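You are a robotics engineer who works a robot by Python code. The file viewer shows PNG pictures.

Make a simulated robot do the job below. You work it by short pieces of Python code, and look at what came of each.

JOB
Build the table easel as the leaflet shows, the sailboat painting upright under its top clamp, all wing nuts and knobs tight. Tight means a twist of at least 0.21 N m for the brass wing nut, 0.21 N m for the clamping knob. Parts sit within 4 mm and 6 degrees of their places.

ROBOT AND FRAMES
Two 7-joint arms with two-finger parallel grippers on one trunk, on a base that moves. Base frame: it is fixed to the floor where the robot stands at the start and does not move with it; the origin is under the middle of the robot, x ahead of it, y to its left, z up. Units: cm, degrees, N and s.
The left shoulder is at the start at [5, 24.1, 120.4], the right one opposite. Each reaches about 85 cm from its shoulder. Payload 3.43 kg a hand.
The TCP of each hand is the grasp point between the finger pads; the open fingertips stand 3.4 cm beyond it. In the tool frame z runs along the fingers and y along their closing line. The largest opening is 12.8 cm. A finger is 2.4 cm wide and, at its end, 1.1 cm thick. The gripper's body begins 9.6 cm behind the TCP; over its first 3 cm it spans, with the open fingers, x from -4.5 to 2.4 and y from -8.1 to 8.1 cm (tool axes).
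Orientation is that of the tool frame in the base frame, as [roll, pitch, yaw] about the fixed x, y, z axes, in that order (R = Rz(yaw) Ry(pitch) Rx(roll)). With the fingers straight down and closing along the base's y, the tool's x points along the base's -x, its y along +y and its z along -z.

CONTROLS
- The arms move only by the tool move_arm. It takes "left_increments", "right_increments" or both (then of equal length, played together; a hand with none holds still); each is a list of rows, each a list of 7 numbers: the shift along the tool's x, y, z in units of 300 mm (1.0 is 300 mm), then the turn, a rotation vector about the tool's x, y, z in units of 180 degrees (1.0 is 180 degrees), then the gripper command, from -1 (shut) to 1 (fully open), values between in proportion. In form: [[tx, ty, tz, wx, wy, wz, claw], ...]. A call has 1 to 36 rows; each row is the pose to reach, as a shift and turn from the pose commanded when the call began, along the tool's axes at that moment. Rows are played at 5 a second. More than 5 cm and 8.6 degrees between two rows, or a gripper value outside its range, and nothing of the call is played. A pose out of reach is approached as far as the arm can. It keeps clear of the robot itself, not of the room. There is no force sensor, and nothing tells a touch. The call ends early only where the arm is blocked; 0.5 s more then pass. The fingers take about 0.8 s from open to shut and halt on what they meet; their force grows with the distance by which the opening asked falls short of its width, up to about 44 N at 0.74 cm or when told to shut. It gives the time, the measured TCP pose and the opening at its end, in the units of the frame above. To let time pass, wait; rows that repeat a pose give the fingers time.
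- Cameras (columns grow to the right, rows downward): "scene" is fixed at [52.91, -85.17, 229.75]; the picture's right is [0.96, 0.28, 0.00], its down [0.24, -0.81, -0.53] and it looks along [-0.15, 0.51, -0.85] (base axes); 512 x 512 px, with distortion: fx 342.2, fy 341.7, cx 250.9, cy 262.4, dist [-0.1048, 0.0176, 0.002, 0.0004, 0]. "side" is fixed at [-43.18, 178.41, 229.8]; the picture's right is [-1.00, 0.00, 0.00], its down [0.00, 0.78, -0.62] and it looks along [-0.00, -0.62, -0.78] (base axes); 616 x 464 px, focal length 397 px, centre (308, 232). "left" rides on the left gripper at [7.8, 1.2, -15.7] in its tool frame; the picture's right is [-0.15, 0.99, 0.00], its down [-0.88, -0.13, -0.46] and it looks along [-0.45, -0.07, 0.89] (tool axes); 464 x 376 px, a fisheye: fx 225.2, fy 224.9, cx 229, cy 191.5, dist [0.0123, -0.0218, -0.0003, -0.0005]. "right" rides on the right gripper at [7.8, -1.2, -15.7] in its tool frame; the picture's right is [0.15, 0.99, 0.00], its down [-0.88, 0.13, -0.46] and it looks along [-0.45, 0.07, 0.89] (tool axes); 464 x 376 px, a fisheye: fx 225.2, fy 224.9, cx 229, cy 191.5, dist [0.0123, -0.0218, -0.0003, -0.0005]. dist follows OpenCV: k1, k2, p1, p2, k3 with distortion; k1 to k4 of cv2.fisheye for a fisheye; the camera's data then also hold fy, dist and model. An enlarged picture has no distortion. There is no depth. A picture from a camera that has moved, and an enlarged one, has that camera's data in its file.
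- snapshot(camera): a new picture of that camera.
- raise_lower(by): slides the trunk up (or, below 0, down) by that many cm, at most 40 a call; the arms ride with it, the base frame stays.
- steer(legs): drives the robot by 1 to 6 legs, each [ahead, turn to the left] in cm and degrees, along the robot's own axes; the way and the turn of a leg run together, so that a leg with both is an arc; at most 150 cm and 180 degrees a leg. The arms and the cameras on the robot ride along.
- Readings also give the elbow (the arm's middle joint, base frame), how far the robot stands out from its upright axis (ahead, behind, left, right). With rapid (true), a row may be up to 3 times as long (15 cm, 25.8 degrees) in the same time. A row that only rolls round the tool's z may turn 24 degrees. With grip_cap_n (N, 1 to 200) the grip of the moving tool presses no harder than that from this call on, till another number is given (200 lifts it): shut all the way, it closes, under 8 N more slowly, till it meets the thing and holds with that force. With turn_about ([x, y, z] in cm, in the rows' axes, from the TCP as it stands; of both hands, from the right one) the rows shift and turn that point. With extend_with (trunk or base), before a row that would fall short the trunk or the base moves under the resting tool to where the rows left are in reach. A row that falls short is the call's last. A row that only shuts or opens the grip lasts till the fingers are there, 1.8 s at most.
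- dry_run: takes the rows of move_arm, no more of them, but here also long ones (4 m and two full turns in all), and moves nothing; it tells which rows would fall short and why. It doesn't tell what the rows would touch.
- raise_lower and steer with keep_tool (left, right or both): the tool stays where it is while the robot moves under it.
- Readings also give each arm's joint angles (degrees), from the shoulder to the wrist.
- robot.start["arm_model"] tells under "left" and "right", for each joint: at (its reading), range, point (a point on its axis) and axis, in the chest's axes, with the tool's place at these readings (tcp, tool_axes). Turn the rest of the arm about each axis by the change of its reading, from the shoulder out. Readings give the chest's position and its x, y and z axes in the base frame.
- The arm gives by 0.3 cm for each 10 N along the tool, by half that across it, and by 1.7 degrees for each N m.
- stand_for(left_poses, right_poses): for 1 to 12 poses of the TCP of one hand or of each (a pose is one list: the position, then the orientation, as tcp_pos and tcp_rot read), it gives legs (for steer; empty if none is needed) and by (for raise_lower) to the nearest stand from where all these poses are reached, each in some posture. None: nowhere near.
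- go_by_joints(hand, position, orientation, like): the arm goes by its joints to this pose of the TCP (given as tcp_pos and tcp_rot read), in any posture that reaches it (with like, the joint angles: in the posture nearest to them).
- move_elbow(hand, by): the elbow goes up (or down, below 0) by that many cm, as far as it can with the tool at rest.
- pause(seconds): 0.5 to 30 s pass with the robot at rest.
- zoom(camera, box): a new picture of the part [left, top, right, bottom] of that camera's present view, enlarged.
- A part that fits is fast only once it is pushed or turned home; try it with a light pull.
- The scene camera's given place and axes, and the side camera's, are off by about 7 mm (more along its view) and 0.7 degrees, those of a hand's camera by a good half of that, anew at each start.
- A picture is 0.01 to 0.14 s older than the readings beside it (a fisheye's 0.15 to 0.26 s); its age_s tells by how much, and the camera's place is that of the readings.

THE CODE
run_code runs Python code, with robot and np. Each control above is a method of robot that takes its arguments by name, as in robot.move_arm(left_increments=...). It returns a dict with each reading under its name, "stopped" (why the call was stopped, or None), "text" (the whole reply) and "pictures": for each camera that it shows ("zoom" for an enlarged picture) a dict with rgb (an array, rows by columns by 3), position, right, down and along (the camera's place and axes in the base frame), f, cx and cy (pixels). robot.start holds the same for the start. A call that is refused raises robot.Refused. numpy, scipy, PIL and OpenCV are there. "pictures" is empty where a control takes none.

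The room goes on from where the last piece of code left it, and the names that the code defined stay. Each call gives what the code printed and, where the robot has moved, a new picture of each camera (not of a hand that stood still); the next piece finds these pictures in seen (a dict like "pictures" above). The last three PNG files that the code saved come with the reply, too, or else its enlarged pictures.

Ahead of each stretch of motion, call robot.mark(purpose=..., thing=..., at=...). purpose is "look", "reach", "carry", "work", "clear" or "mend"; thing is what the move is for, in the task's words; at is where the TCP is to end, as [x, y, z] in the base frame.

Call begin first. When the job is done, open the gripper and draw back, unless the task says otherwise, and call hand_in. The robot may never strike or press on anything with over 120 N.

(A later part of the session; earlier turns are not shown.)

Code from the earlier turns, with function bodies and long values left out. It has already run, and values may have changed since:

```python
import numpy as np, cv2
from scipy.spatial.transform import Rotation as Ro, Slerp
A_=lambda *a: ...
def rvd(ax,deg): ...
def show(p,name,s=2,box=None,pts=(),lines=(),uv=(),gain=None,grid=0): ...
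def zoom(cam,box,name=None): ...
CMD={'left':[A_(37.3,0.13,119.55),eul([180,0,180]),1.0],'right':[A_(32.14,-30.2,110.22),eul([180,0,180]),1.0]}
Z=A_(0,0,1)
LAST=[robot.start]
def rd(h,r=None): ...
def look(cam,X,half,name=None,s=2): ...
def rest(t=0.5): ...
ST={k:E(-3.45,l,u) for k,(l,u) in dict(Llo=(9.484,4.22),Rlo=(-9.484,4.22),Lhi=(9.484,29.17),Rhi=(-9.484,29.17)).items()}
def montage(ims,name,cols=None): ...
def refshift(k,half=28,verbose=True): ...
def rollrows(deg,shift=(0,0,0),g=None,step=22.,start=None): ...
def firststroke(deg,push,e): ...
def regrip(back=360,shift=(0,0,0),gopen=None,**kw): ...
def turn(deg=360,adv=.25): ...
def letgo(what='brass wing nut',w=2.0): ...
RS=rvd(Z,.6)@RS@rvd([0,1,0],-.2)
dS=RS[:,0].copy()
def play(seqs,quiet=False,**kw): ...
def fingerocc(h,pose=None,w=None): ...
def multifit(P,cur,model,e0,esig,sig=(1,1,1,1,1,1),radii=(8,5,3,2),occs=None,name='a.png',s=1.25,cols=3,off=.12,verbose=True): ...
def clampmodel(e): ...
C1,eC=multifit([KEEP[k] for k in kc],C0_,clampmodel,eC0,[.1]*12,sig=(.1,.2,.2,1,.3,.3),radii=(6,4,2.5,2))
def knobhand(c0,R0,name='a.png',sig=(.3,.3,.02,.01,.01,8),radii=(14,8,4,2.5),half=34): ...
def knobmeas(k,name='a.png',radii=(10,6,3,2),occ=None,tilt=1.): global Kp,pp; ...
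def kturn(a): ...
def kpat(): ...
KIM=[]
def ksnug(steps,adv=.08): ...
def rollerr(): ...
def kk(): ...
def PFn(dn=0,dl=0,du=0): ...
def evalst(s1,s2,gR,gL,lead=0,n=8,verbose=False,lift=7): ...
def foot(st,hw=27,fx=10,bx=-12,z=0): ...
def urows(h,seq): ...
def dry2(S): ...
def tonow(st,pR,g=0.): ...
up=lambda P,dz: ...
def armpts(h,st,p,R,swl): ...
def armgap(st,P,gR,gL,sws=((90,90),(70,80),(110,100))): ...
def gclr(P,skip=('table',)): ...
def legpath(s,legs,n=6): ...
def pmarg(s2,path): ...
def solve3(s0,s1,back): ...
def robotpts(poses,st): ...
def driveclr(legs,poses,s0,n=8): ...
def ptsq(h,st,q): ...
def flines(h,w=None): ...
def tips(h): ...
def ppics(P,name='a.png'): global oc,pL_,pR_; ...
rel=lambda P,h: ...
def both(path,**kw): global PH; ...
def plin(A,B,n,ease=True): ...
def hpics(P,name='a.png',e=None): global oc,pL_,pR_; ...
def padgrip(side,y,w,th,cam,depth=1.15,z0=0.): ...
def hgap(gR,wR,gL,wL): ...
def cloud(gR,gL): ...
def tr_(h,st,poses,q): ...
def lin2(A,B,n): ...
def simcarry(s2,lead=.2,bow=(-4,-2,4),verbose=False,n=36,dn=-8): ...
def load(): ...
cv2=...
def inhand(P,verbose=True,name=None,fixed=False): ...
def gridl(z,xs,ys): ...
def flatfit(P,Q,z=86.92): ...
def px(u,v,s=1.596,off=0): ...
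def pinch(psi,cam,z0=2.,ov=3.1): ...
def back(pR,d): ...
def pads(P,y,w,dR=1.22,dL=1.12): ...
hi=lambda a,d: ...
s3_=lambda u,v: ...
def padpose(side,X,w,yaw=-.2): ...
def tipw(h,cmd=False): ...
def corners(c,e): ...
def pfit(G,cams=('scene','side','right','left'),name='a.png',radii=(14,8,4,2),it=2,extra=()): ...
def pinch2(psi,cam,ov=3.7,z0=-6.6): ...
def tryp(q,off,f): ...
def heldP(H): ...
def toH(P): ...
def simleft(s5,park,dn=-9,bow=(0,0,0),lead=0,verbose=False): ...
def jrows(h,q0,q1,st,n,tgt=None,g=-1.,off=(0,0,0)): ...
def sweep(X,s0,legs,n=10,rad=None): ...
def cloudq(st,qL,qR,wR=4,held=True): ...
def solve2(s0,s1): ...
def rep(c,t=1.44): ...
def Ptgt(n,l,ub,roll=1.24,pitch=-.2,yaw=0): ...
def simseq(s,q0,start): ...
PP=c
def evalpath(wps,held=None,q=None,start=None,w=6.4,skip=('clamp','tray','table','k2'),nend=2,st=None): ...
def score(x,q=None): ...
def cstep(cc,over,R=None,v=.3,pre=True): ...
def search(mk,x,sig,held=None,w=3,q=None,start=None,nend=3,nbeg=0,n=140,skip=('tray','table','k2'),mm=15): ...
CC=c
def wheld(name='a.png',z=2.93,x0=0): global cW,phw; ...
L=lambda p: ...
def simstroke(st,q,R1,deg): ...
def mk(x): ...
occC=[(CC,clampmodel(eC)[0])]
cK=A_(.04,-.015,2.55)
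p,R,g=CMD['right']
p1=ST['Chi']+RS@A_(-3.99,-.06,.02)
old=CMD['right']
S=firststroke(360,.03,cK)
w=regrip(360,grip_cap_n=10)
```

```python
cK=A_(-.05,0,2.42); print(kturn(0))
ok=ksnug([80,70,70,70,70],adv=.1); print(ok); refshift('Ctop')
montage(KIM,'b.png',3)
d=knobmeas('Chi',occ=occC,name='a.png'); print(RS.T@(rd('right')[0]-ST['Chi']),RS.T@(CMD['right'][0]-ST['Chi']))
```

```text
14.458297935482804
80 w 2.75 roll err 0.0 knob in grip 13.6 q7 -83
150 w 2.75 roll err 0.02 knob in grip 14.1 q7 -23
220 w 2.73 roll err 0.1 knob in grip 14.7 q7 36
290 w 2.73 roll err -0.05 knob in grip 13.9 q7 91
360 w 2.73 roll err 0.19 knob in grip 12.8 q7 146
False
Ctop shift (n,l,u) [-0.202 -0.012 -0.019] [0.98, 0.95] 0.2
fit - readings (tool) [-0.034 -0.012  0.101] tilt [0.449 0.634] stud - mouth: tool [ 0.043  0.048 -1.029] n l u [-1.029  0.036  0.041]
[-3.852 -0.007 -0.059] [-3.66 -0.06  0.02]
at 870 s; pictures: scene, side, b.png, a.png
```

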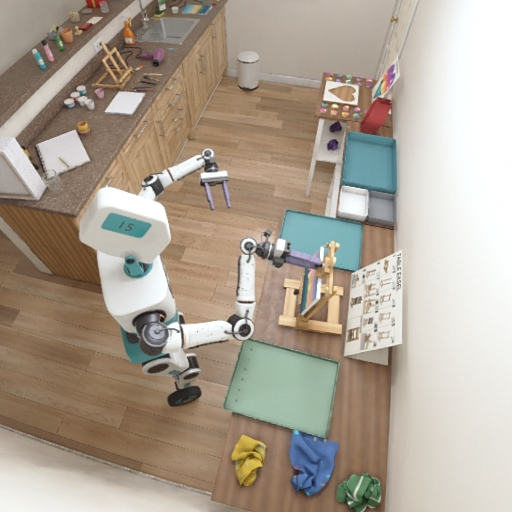

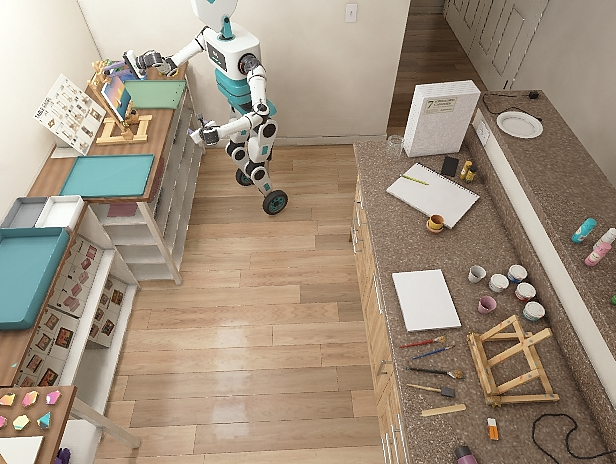

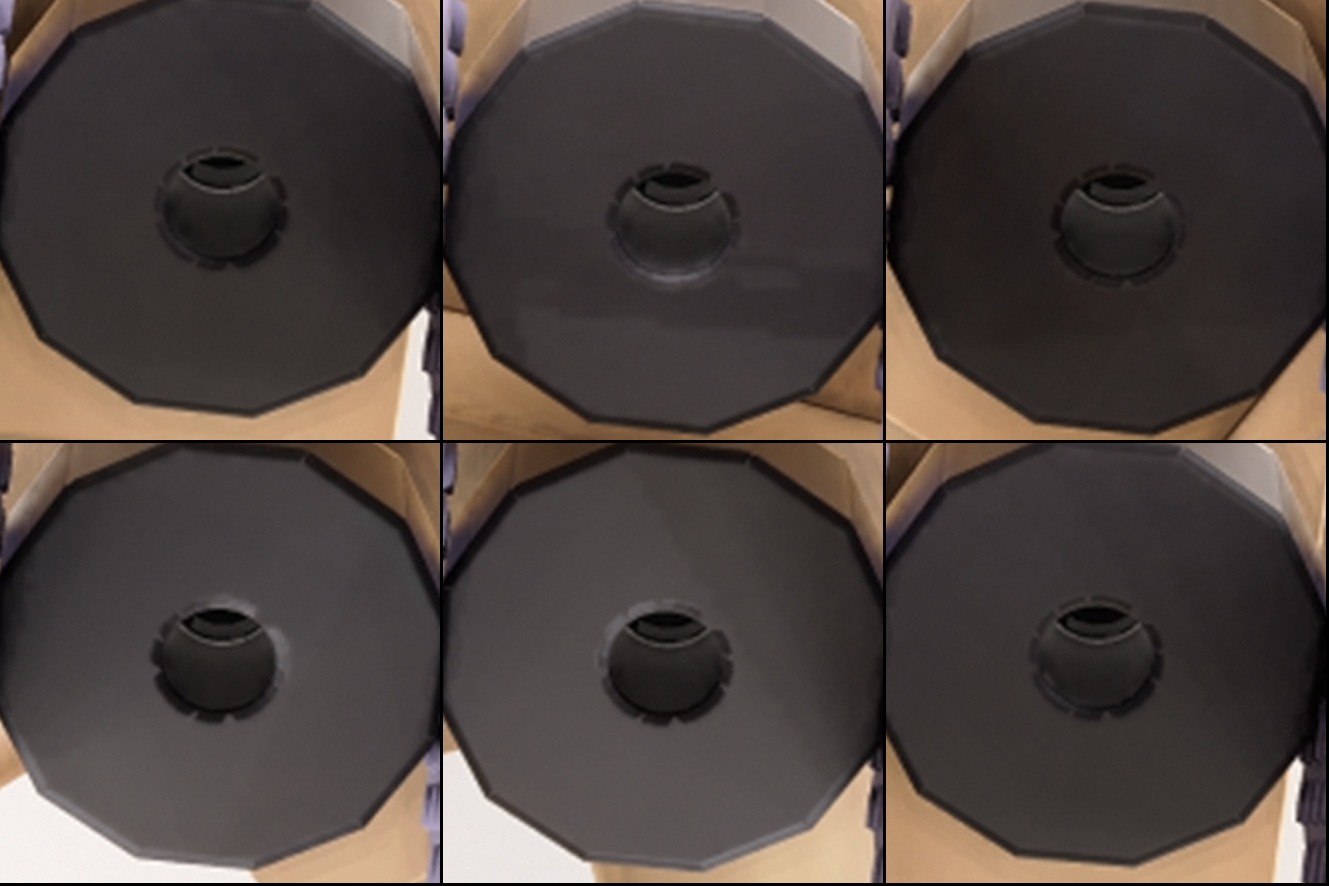

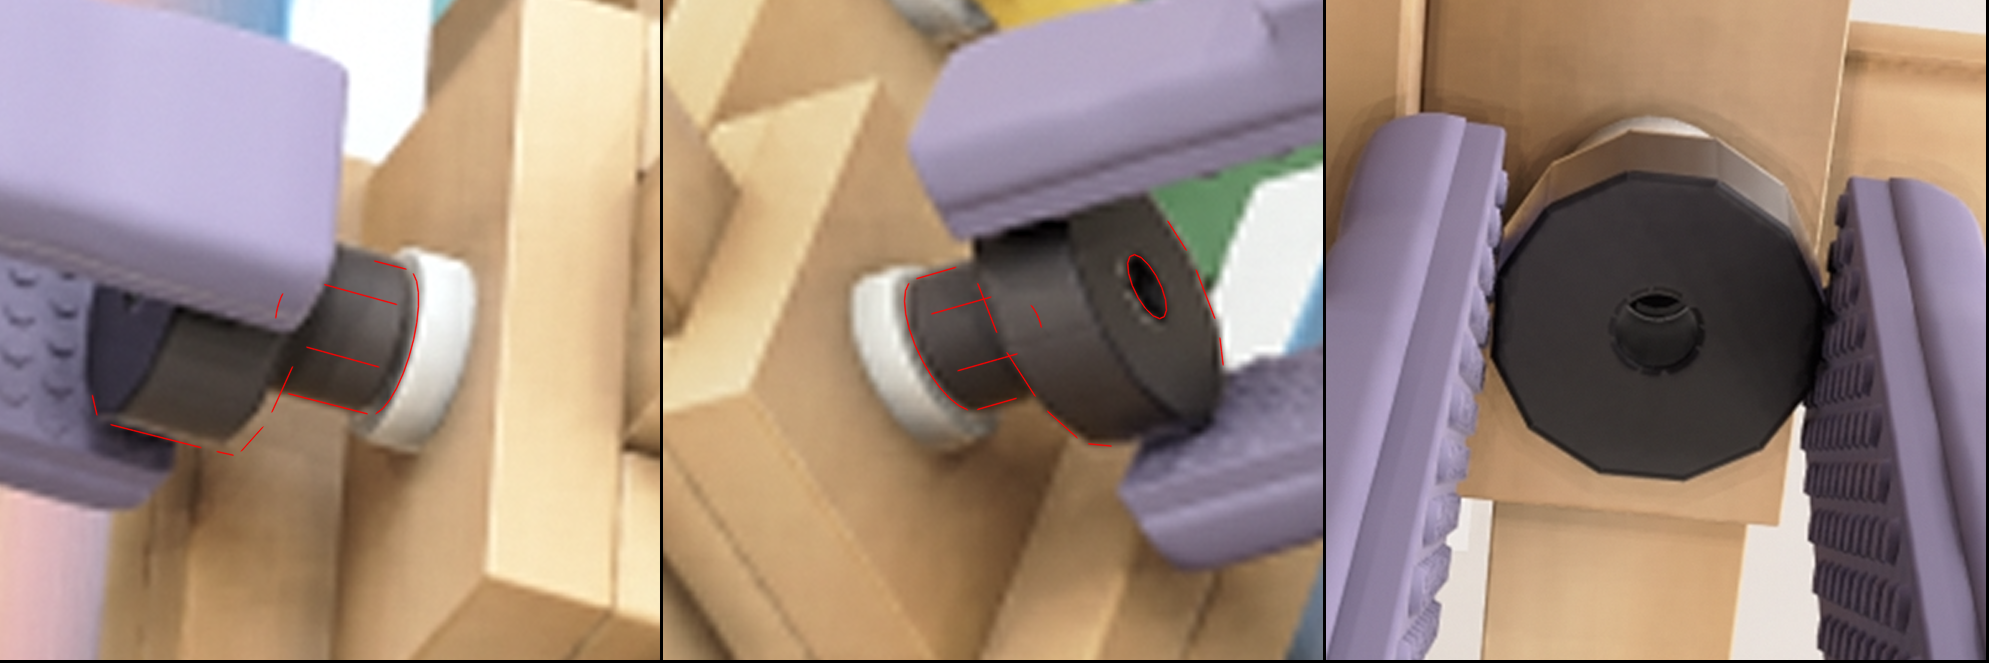

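```python
w=regrip(360); rest(.5); print('w',w,kturn(0),rollerr()); refshift('Ctop')
ok=ksnug([80,70,70,70,70],adv=.05); print(ok); refshift('Ctop')
montage(KIM,'b.png',3)
d=knobmeas('Chi',occ=occC,name='a.png',radii=(14,8,4,2)); print(RS.T@(rd('right')[0]-ST['Chi']),RS.T@(CMD['right'][0]-ST['Chi']))
```

```text
right t 875.3 pos [ 56.48 -15.67 122.74] err(tool) [-0.042 -0.01  -0.166] [-0.2   0.17  0.11] w 2.73 q [ 128   10 -128   91   52  -85 -154] chest z 121.11
w 2.73 13.183511153306812 (array([-0.2 ,  0.17,  0.11]), array([-0.04, -0.02, -0.18]))
Ctop shift (n,l,u) [-0.209 -0.007 -0.014] [0.98, 0.95] 0.2
80 w 2.73 roll err -0.14 knob in grip 12.8 q7 -83
150 w 2.73 roll err 0.21 knob in grip 12.8 q7 -23
220 w 2.73 roll err 0.1 knob in grip 13.0 q7 35
290 w 2.73 roll err 0.17 knob in grip 13.7 q7 90
360 w 2.73 roll err 0.18 knob in grip 9.4 q7 147
False
Ctop shift (n,l,u) [-0.231 -0.009 -0.006] [0.98, 0.94] 0.3
fit - readings (tool) [0.108 0.059 0.059] tilt [-0.128  0.105] stud - mouth: tool [-0.038  0.022 -1.038] n l u [-1.039 -0.036  0.015]
[-3.8   -0.011 -0.109] [-3.61 -0.06  0.02]
at 884 s; pictures: scene, side, b.png, a.png
```

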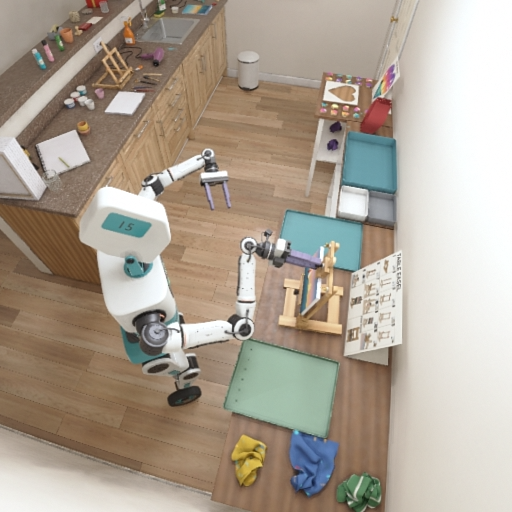

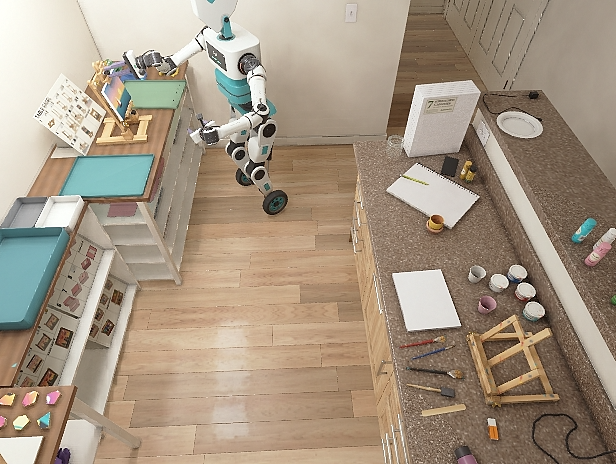

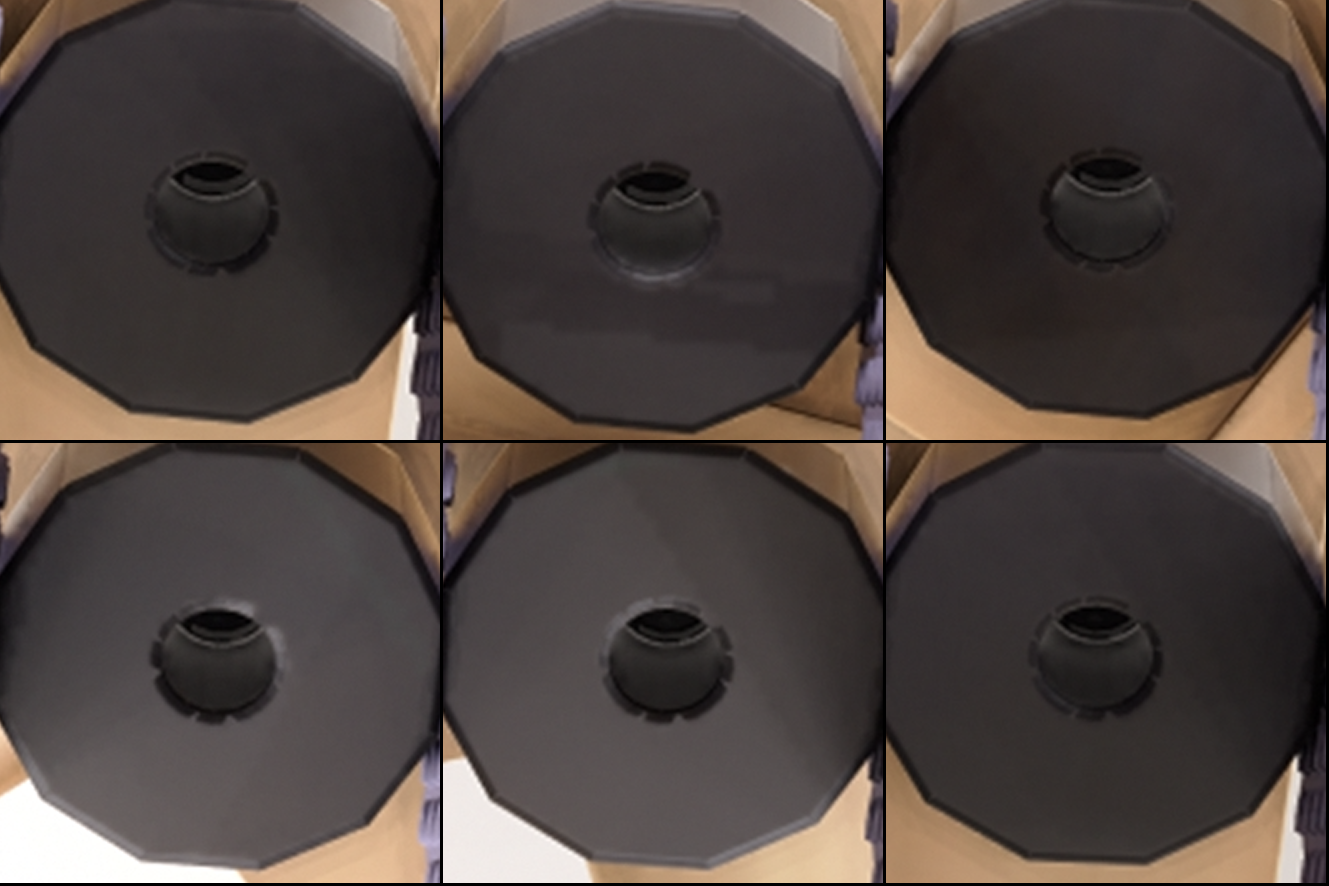

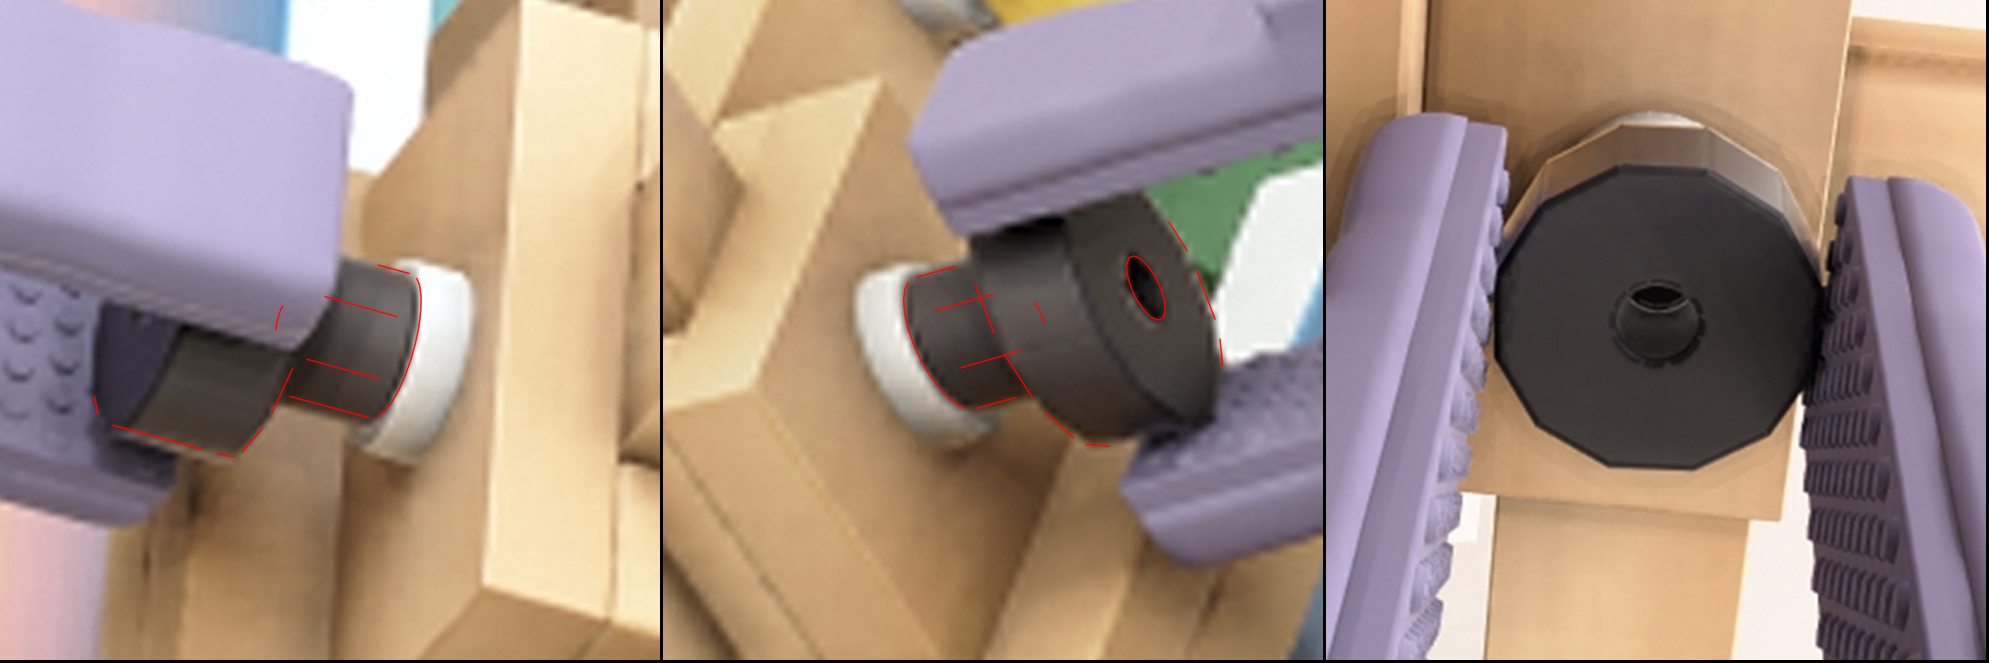

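```python
w=regrip(335); rest(.5); print('w',w,kturn(0),rollerr()); refshift('Ctop')
ok=ksnug([40,40,50,50,50,50,50],adv=.03); print(ok); refshift('Ctop')
montage(KIM,'b.png',4)
print(RS.T@(rd('right')[0]-ST['Chi']),RS.T@(CMD['right'][0]-ST['Chi']))
p=look('scene',ST['Chi']+dS*1.5,16); show(p,'a.png',2)
```

```text
right t 889.2 pos [ 56.63 -15.58 122.8 ] err(tool) [ 0.067  0.058 -0.074] [-0.1   0.02  0.11] w 2.64 q [ 125   12 -124   91   49  -88 -131] chest z 121.09
w 2.64 14.34361326159457 (array([-0.2 ,  0.02,  0.11]), array([ 0.07,  0.06, -0.08]))
Ctop shift (n,l,u) [-0.258  0.01  -0.041] [0.99, 0.98] 0.1
40 w 2.75 roll err -0.34 knob in grip 7.3 q7 -96
True
Ctop shift (n,l,u) [-0.142  0.011 -0.011] [0.98, 0.98] 0.1
[-3.635 -0.187 -0.144] [-3.607 -0.06   0.02 ]
at 891 s; pictures: scene, right, side, b.png, a.png
```

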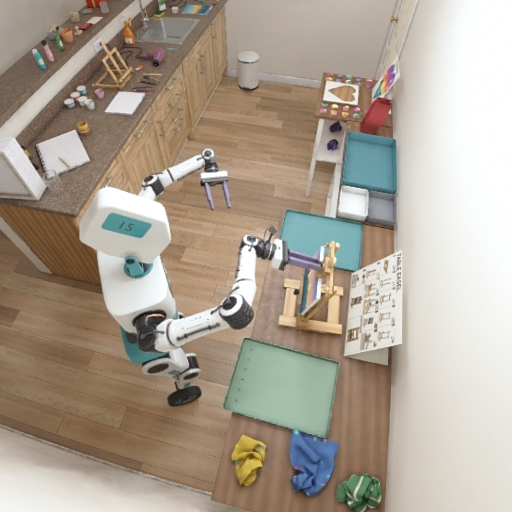

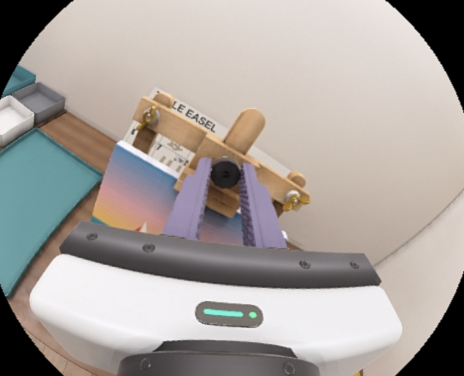

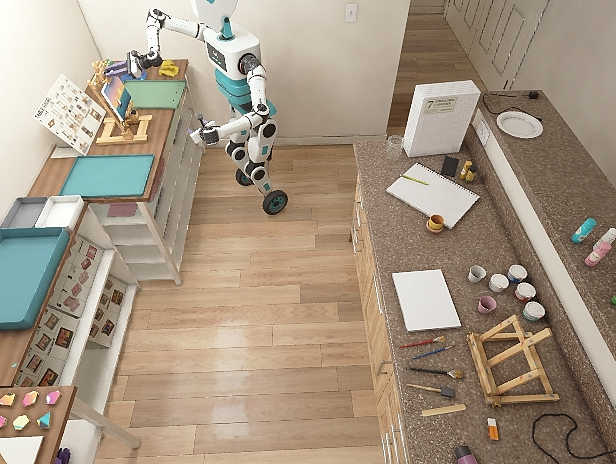

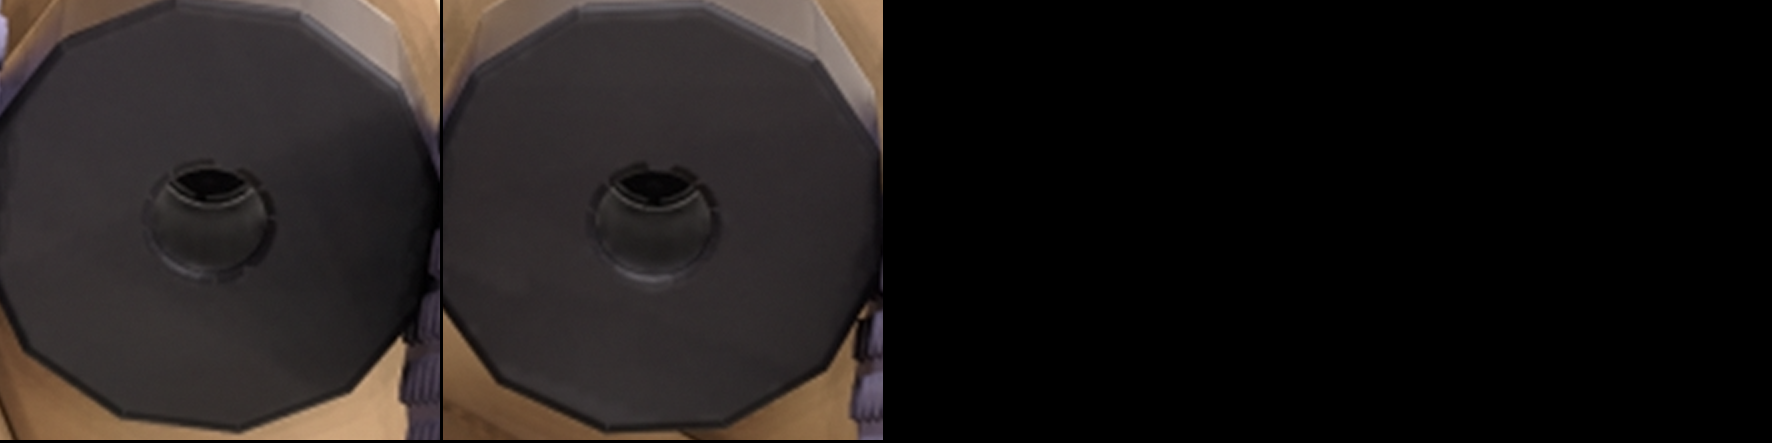

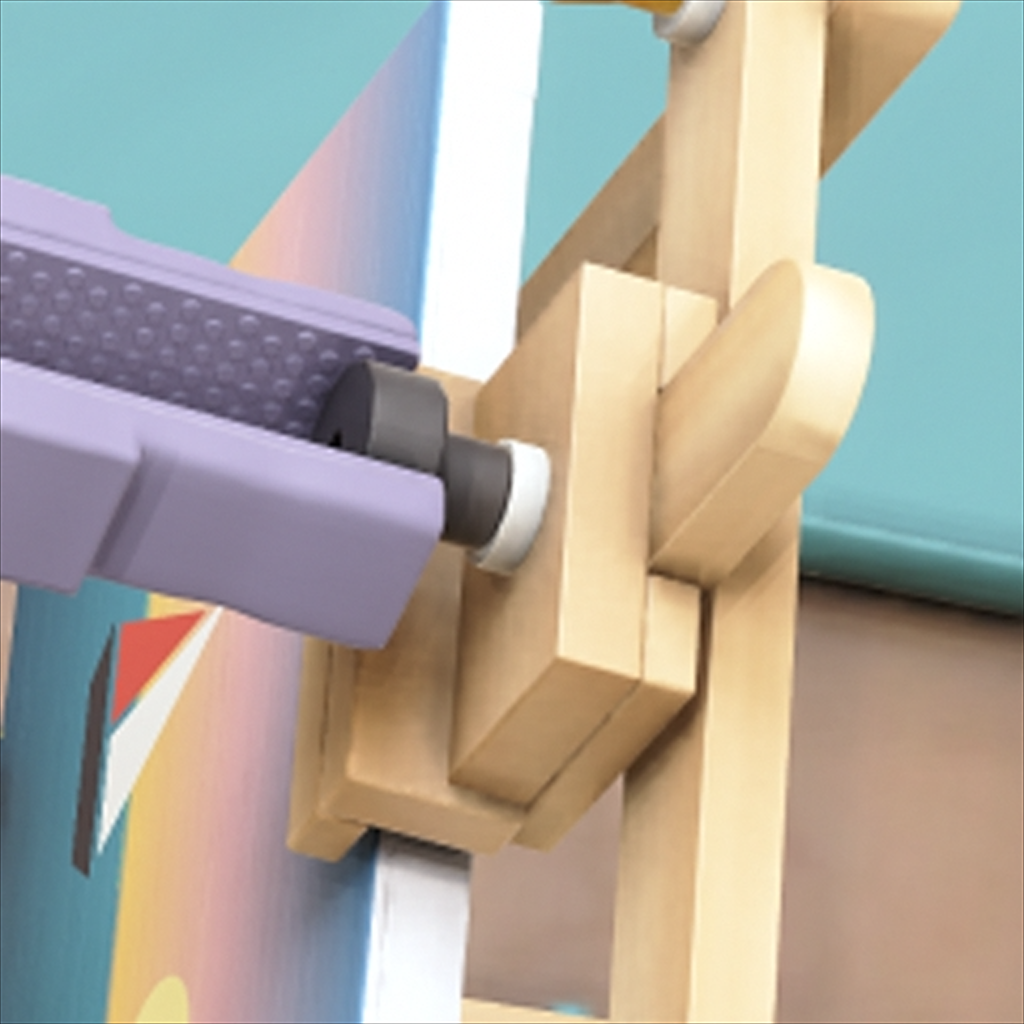

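```python
robot.mark(purpose='work',thing='clamping knob',at=CMD['right'][0].round(1).tolist())
KIM[:]=[kpat()[1]]
p,R,g=CMD['right']
r=play({'right':[(p,R,g)]*2+rollrows(2.5,step=2.5)},grip_cap_n=30); rest(.5)
print(rollerr(),kturn(0),LAST[0]['right_gripper_width']); refshift('Ctop'); KIM.append(kpat()[1])
montage(KIM,'b.png',4)
```

```text
right t 892.5 pos [ 56.52 -15.69 122.64] err(tool) [-0.117  0.026 -0.16 ] [-0.18  0.02 -0.64] w 2.69 q [ 120   15 -116   91   43  -92  -94] chest z 120.98
(array([-0.07,  0.03, -0.53]), array([-0.12,  0.03, -0.15])) 4.898553371022893 2.69
Ctop shift (n,l,u) [-0.229  0.008 -0.015] [0.98, 0.97] 0.1
at 893 s; pictures: scene, side, b.png
```

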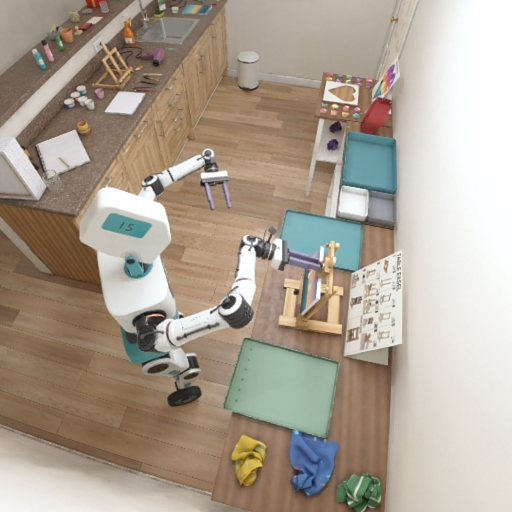

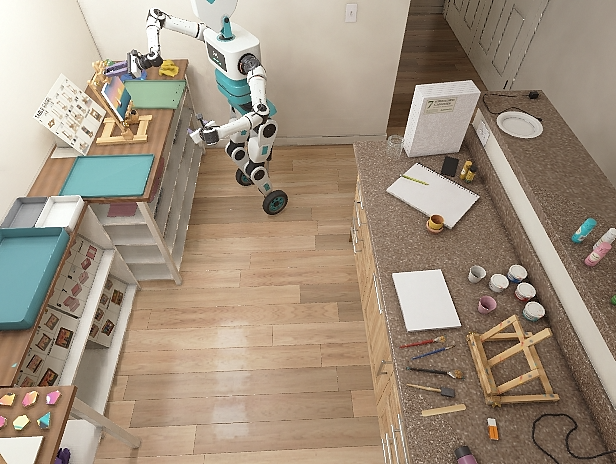

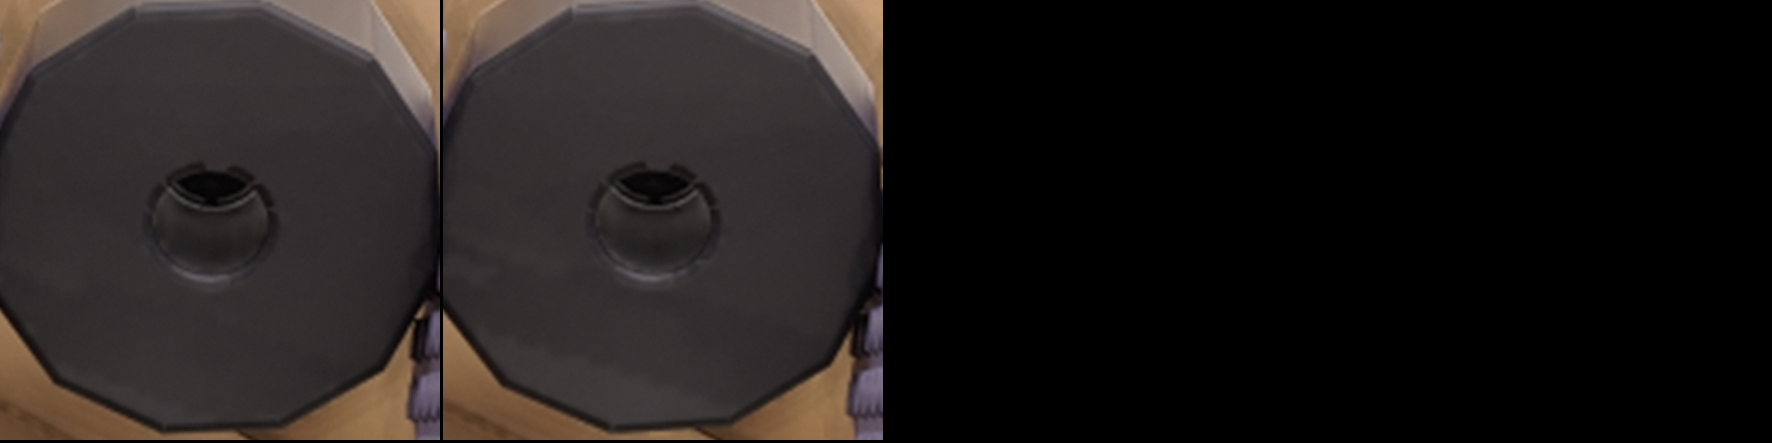

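```python
r=play({'right':rollrows(2.5,step=2.5)}); rest(.5)
print(rollerr(),kturn(0),LAST[0]['right_gripper_width']); refshift('Ctop'); KIM.append(kpat()[1])
montage(KIM,'b.png',4)
```

```text
right t 893.5 pos [ 56.53 -15.68 122.64] err(tool) [-0.111  0.023 -0.149] [-0.13  0.06 -0.89] w 2.73 q [ 119   15 -116   91   43  -92  -92] chest z 120.98
(array([-0.1 ,  0.14, -0.58]), array([-0.11,  0.02, -0.15])) 2.0513055135640306 2.73
Ctop shift (n,l,u) [-0.229  0.008 -0.015] [0.98, 0.97] 0.1
at 894 s; pictures: scene, right, side, b.png
```

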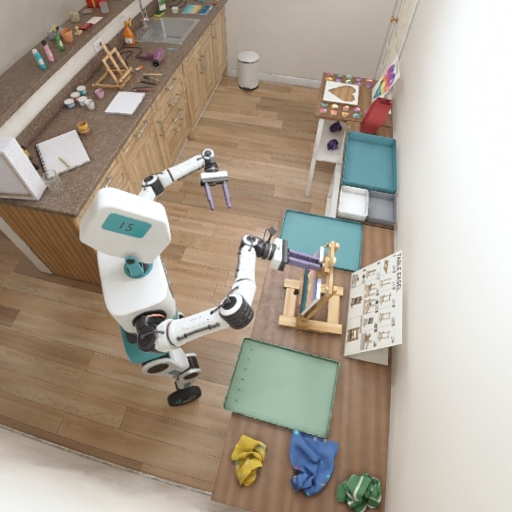

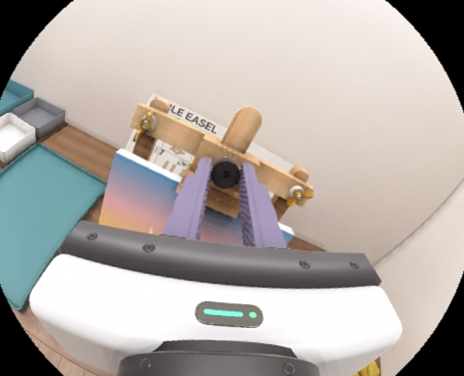

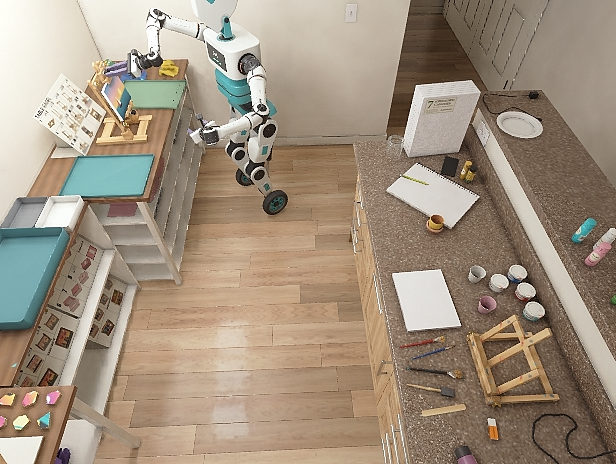

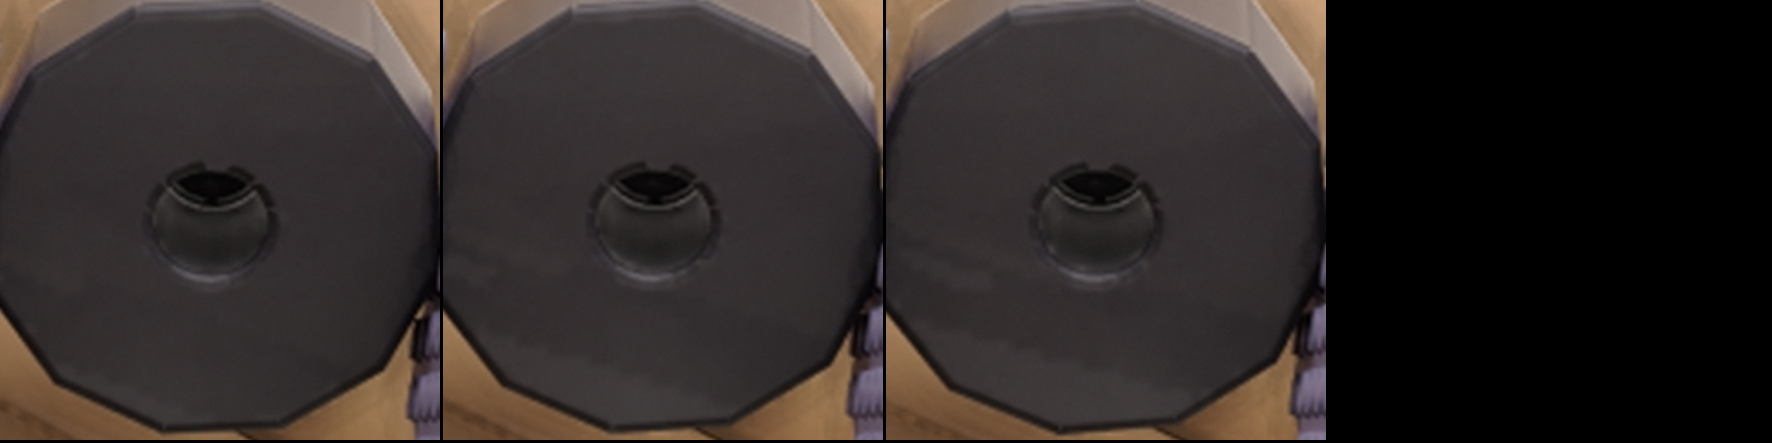

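```python
def twistpics(): return [zoom('right',bx) for bx in ([20,70,120,200],[110,80,220,170],[240,100,330,210])]
e0=[rollerr()[0]]; q0=LAST[0]['right_joint angles']
tw=letgo('clamping knob',w=4.2); print('before',e0,'after',rollerr(),q0,LAST[0]['right_joint angles']); refshift('Ctop'); print(kturn(0))
oc=[fingerocc('right')]
P=[look('scene',CC[0],18),look('side',CC[0],13)]
c,_=multifit(P,CC,clampmodel,eC,[.001]*len(eC),sig=(.3,.3,.3,2,2,2),occs=[oc]*2,radii=(8,5,3,2),name='a.png',s=1.6,cols=2,verbose=False)
print(RS.T@(c[0]-ST['Chi']),np.degrees(Ro.from_matrix(RS.T@c[1]).as_rotvec())); CC=c
c=pfit(PP,cams=('scene','side'),name='b.png'); rep(c,1.44)
```

```text
right t 894.5 pos [ 56.62 -15.64 122.61] err(tool) [-0.11  -0.009 -0.051] [-0.04 -0.03 -0.22] w 4.21 q [ 119   16 -116   91   43  -92  -92] chest z 120.98
turn (tool, deg) [-0.107 -0.002  0.484] 449 mad 0.7 -> N m 0.28
before [array([-0.1 ,  0.14, -0.58])] after (array([-0.13, -0.06, -0.2 ]), array([-0.12, -0.01, -0.05])) [119.2, 15.3, -116.0, 91.1, 42.8, -92.5, -91.7] [119.2, 15.5, -115.9, 91.1, 42.8, -92.3, -91.4]
Ctop shift (n,l,u) [-0.154  0.005 -0.012] [0.98, 0.98] 0.2
25.178519885378805
[ 1.561 -0.003 -0.106] [-0.1   -0.237 -0.114]
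face centre (n l u) [ 1.5   0.02 12.  ] turn [ 1.18 -0.12 -0.07] back corners [[2.97, 11.63, 3.35], [2.94, -11.23, 2.88], [2.94, 11.26, 21.12], [2.91, -11.59, 20.65]]
at 895 s; pictures: scene, right, side, a.png, b.png
```

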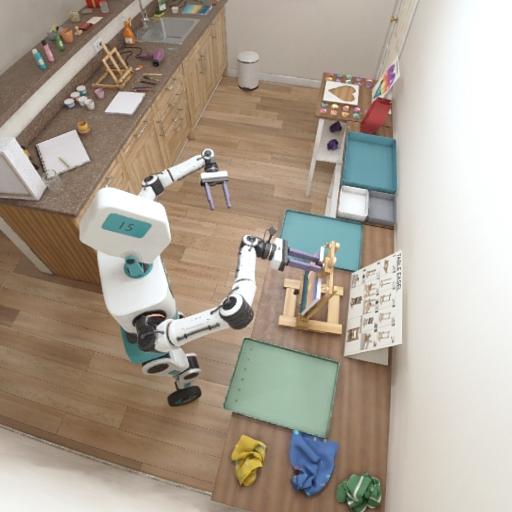

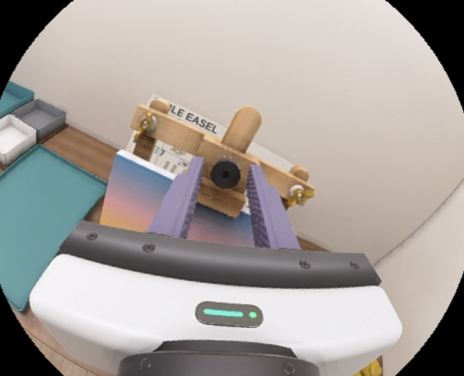

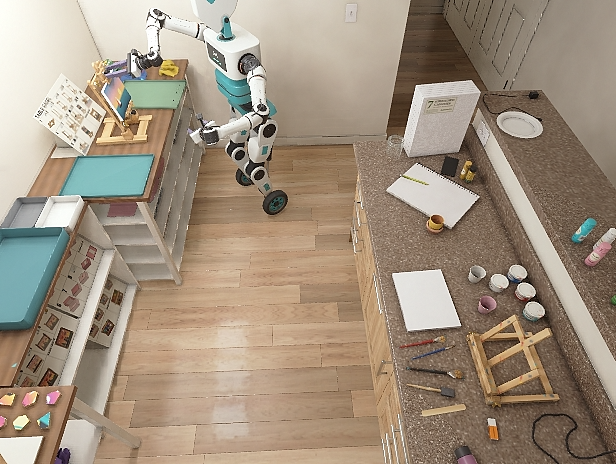

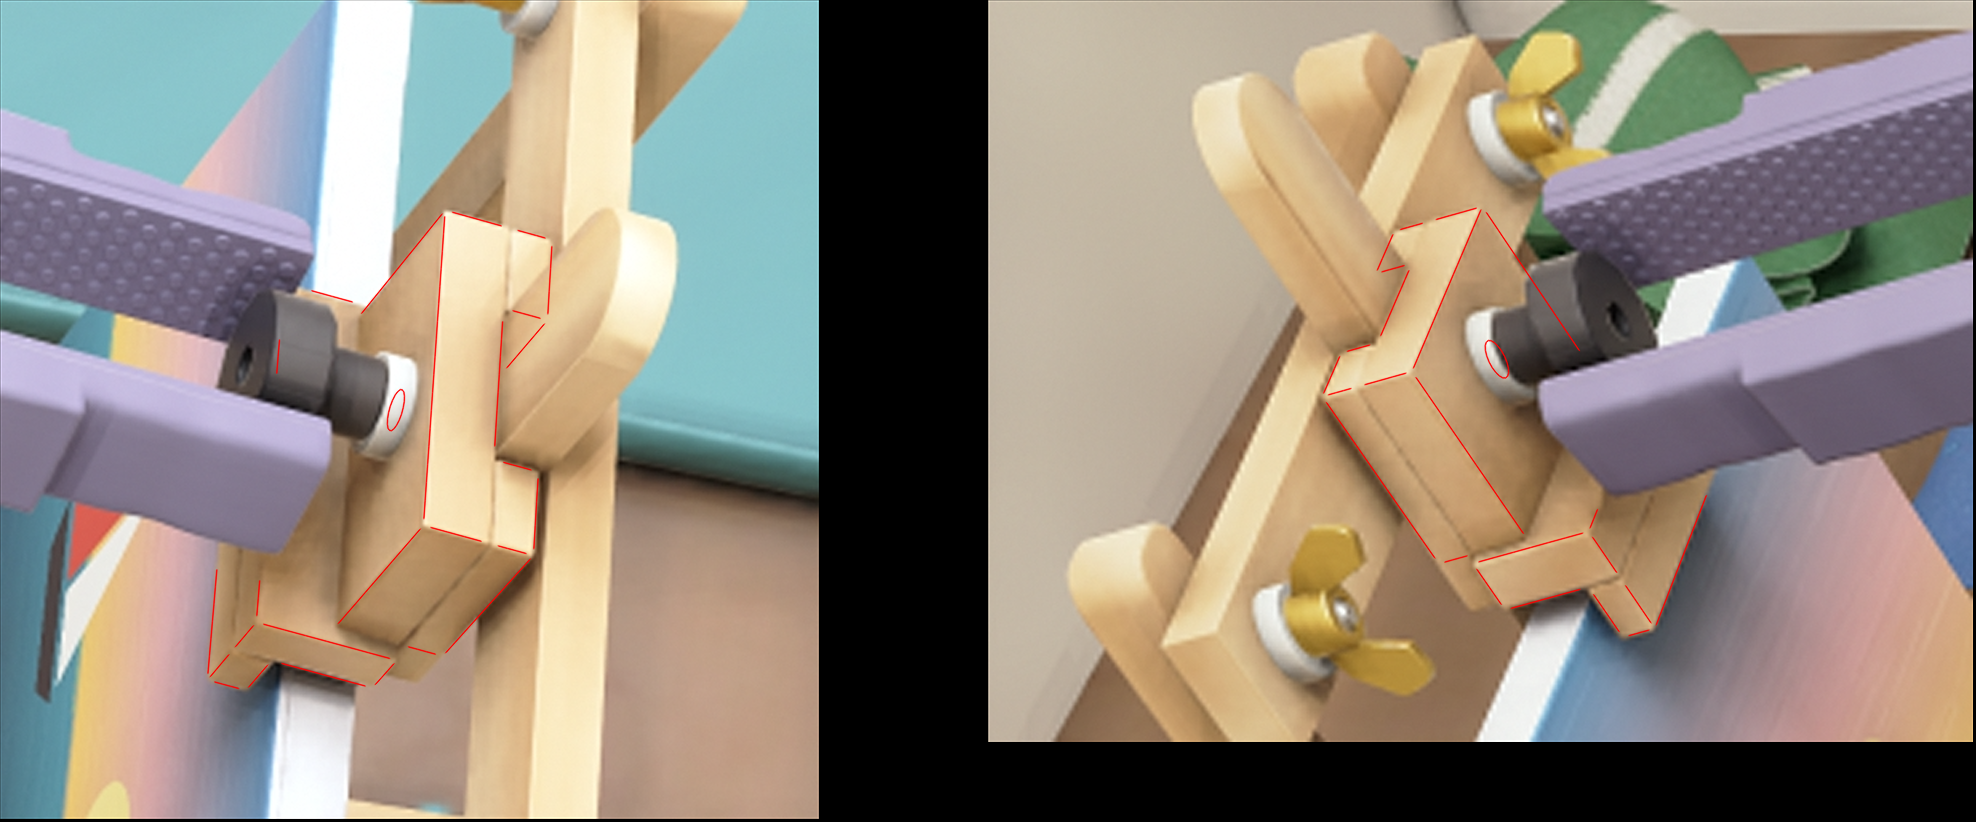

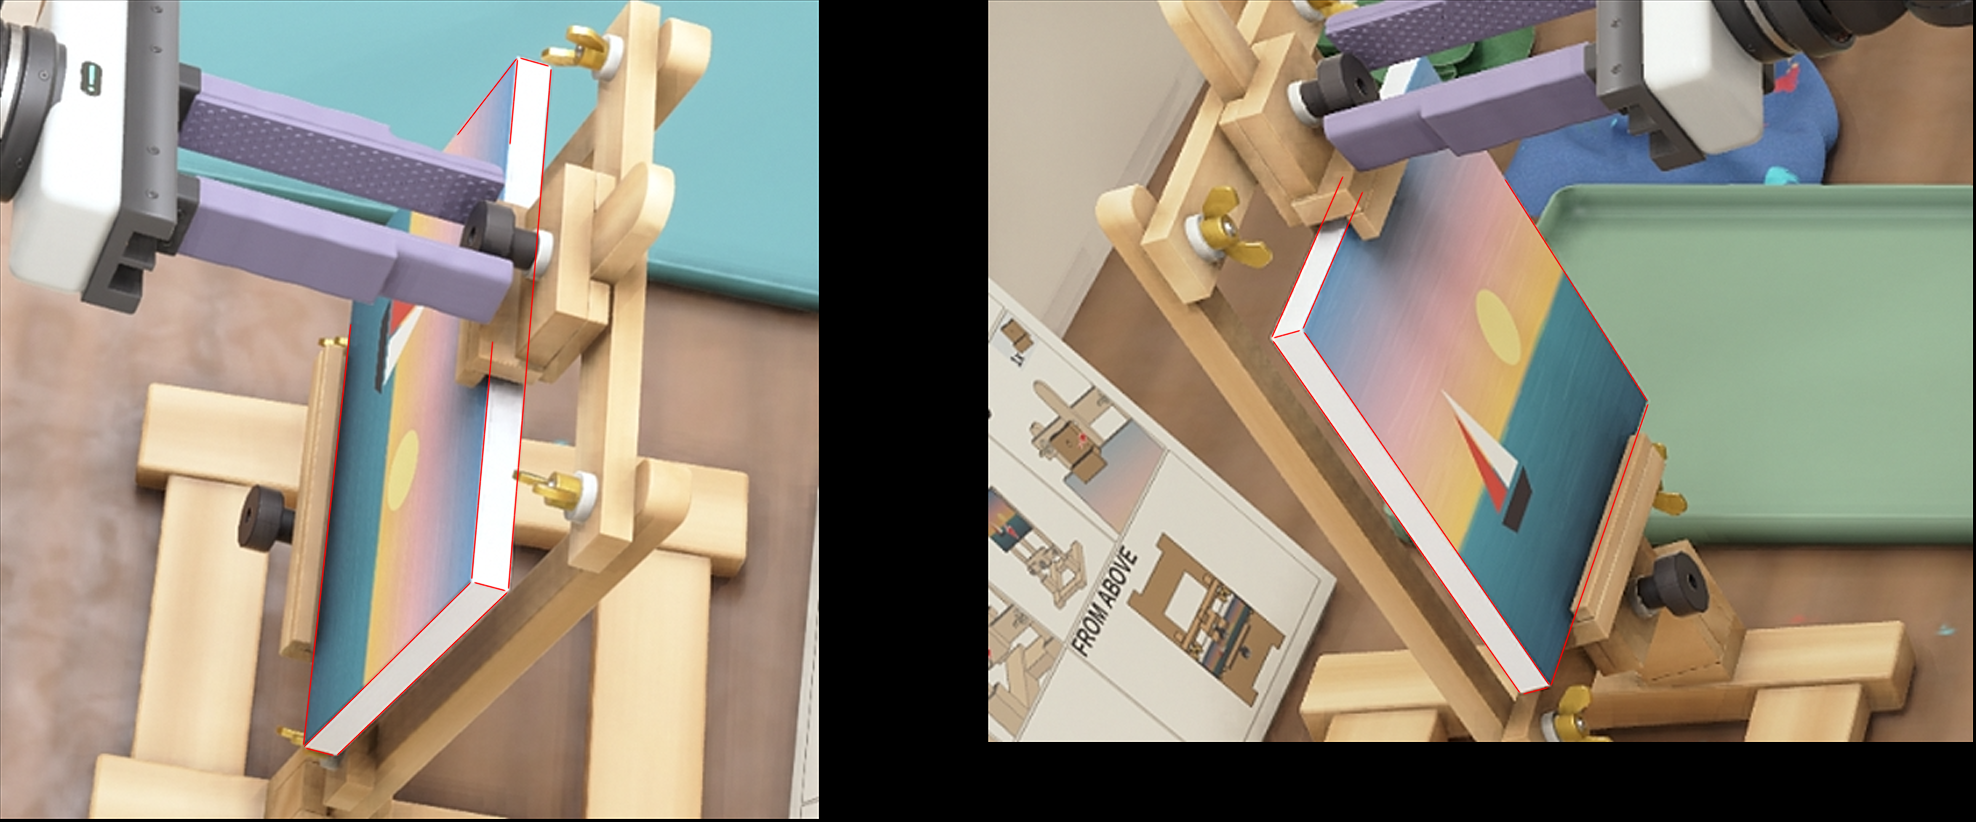

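```python
KIM.append(kpat()[1]); montage([cv2.convertScaleAbs(k_,alpha=2.2) for k_ in KIM[-2:]],'b.png',2)
ck3,Rk3=knobhand(A_(0,0,2.4),rvd(Z,2),sig=(.3,.3,.1,.5,.5,8))
cK=ck3; print(kturn(0))
```

```text
knob in tool [ 0.183 -0.013  2.305] turn [-0.702 -0.65   1.088]
0.640372811794932
at 895 s; pictures: b.png, a.png
```

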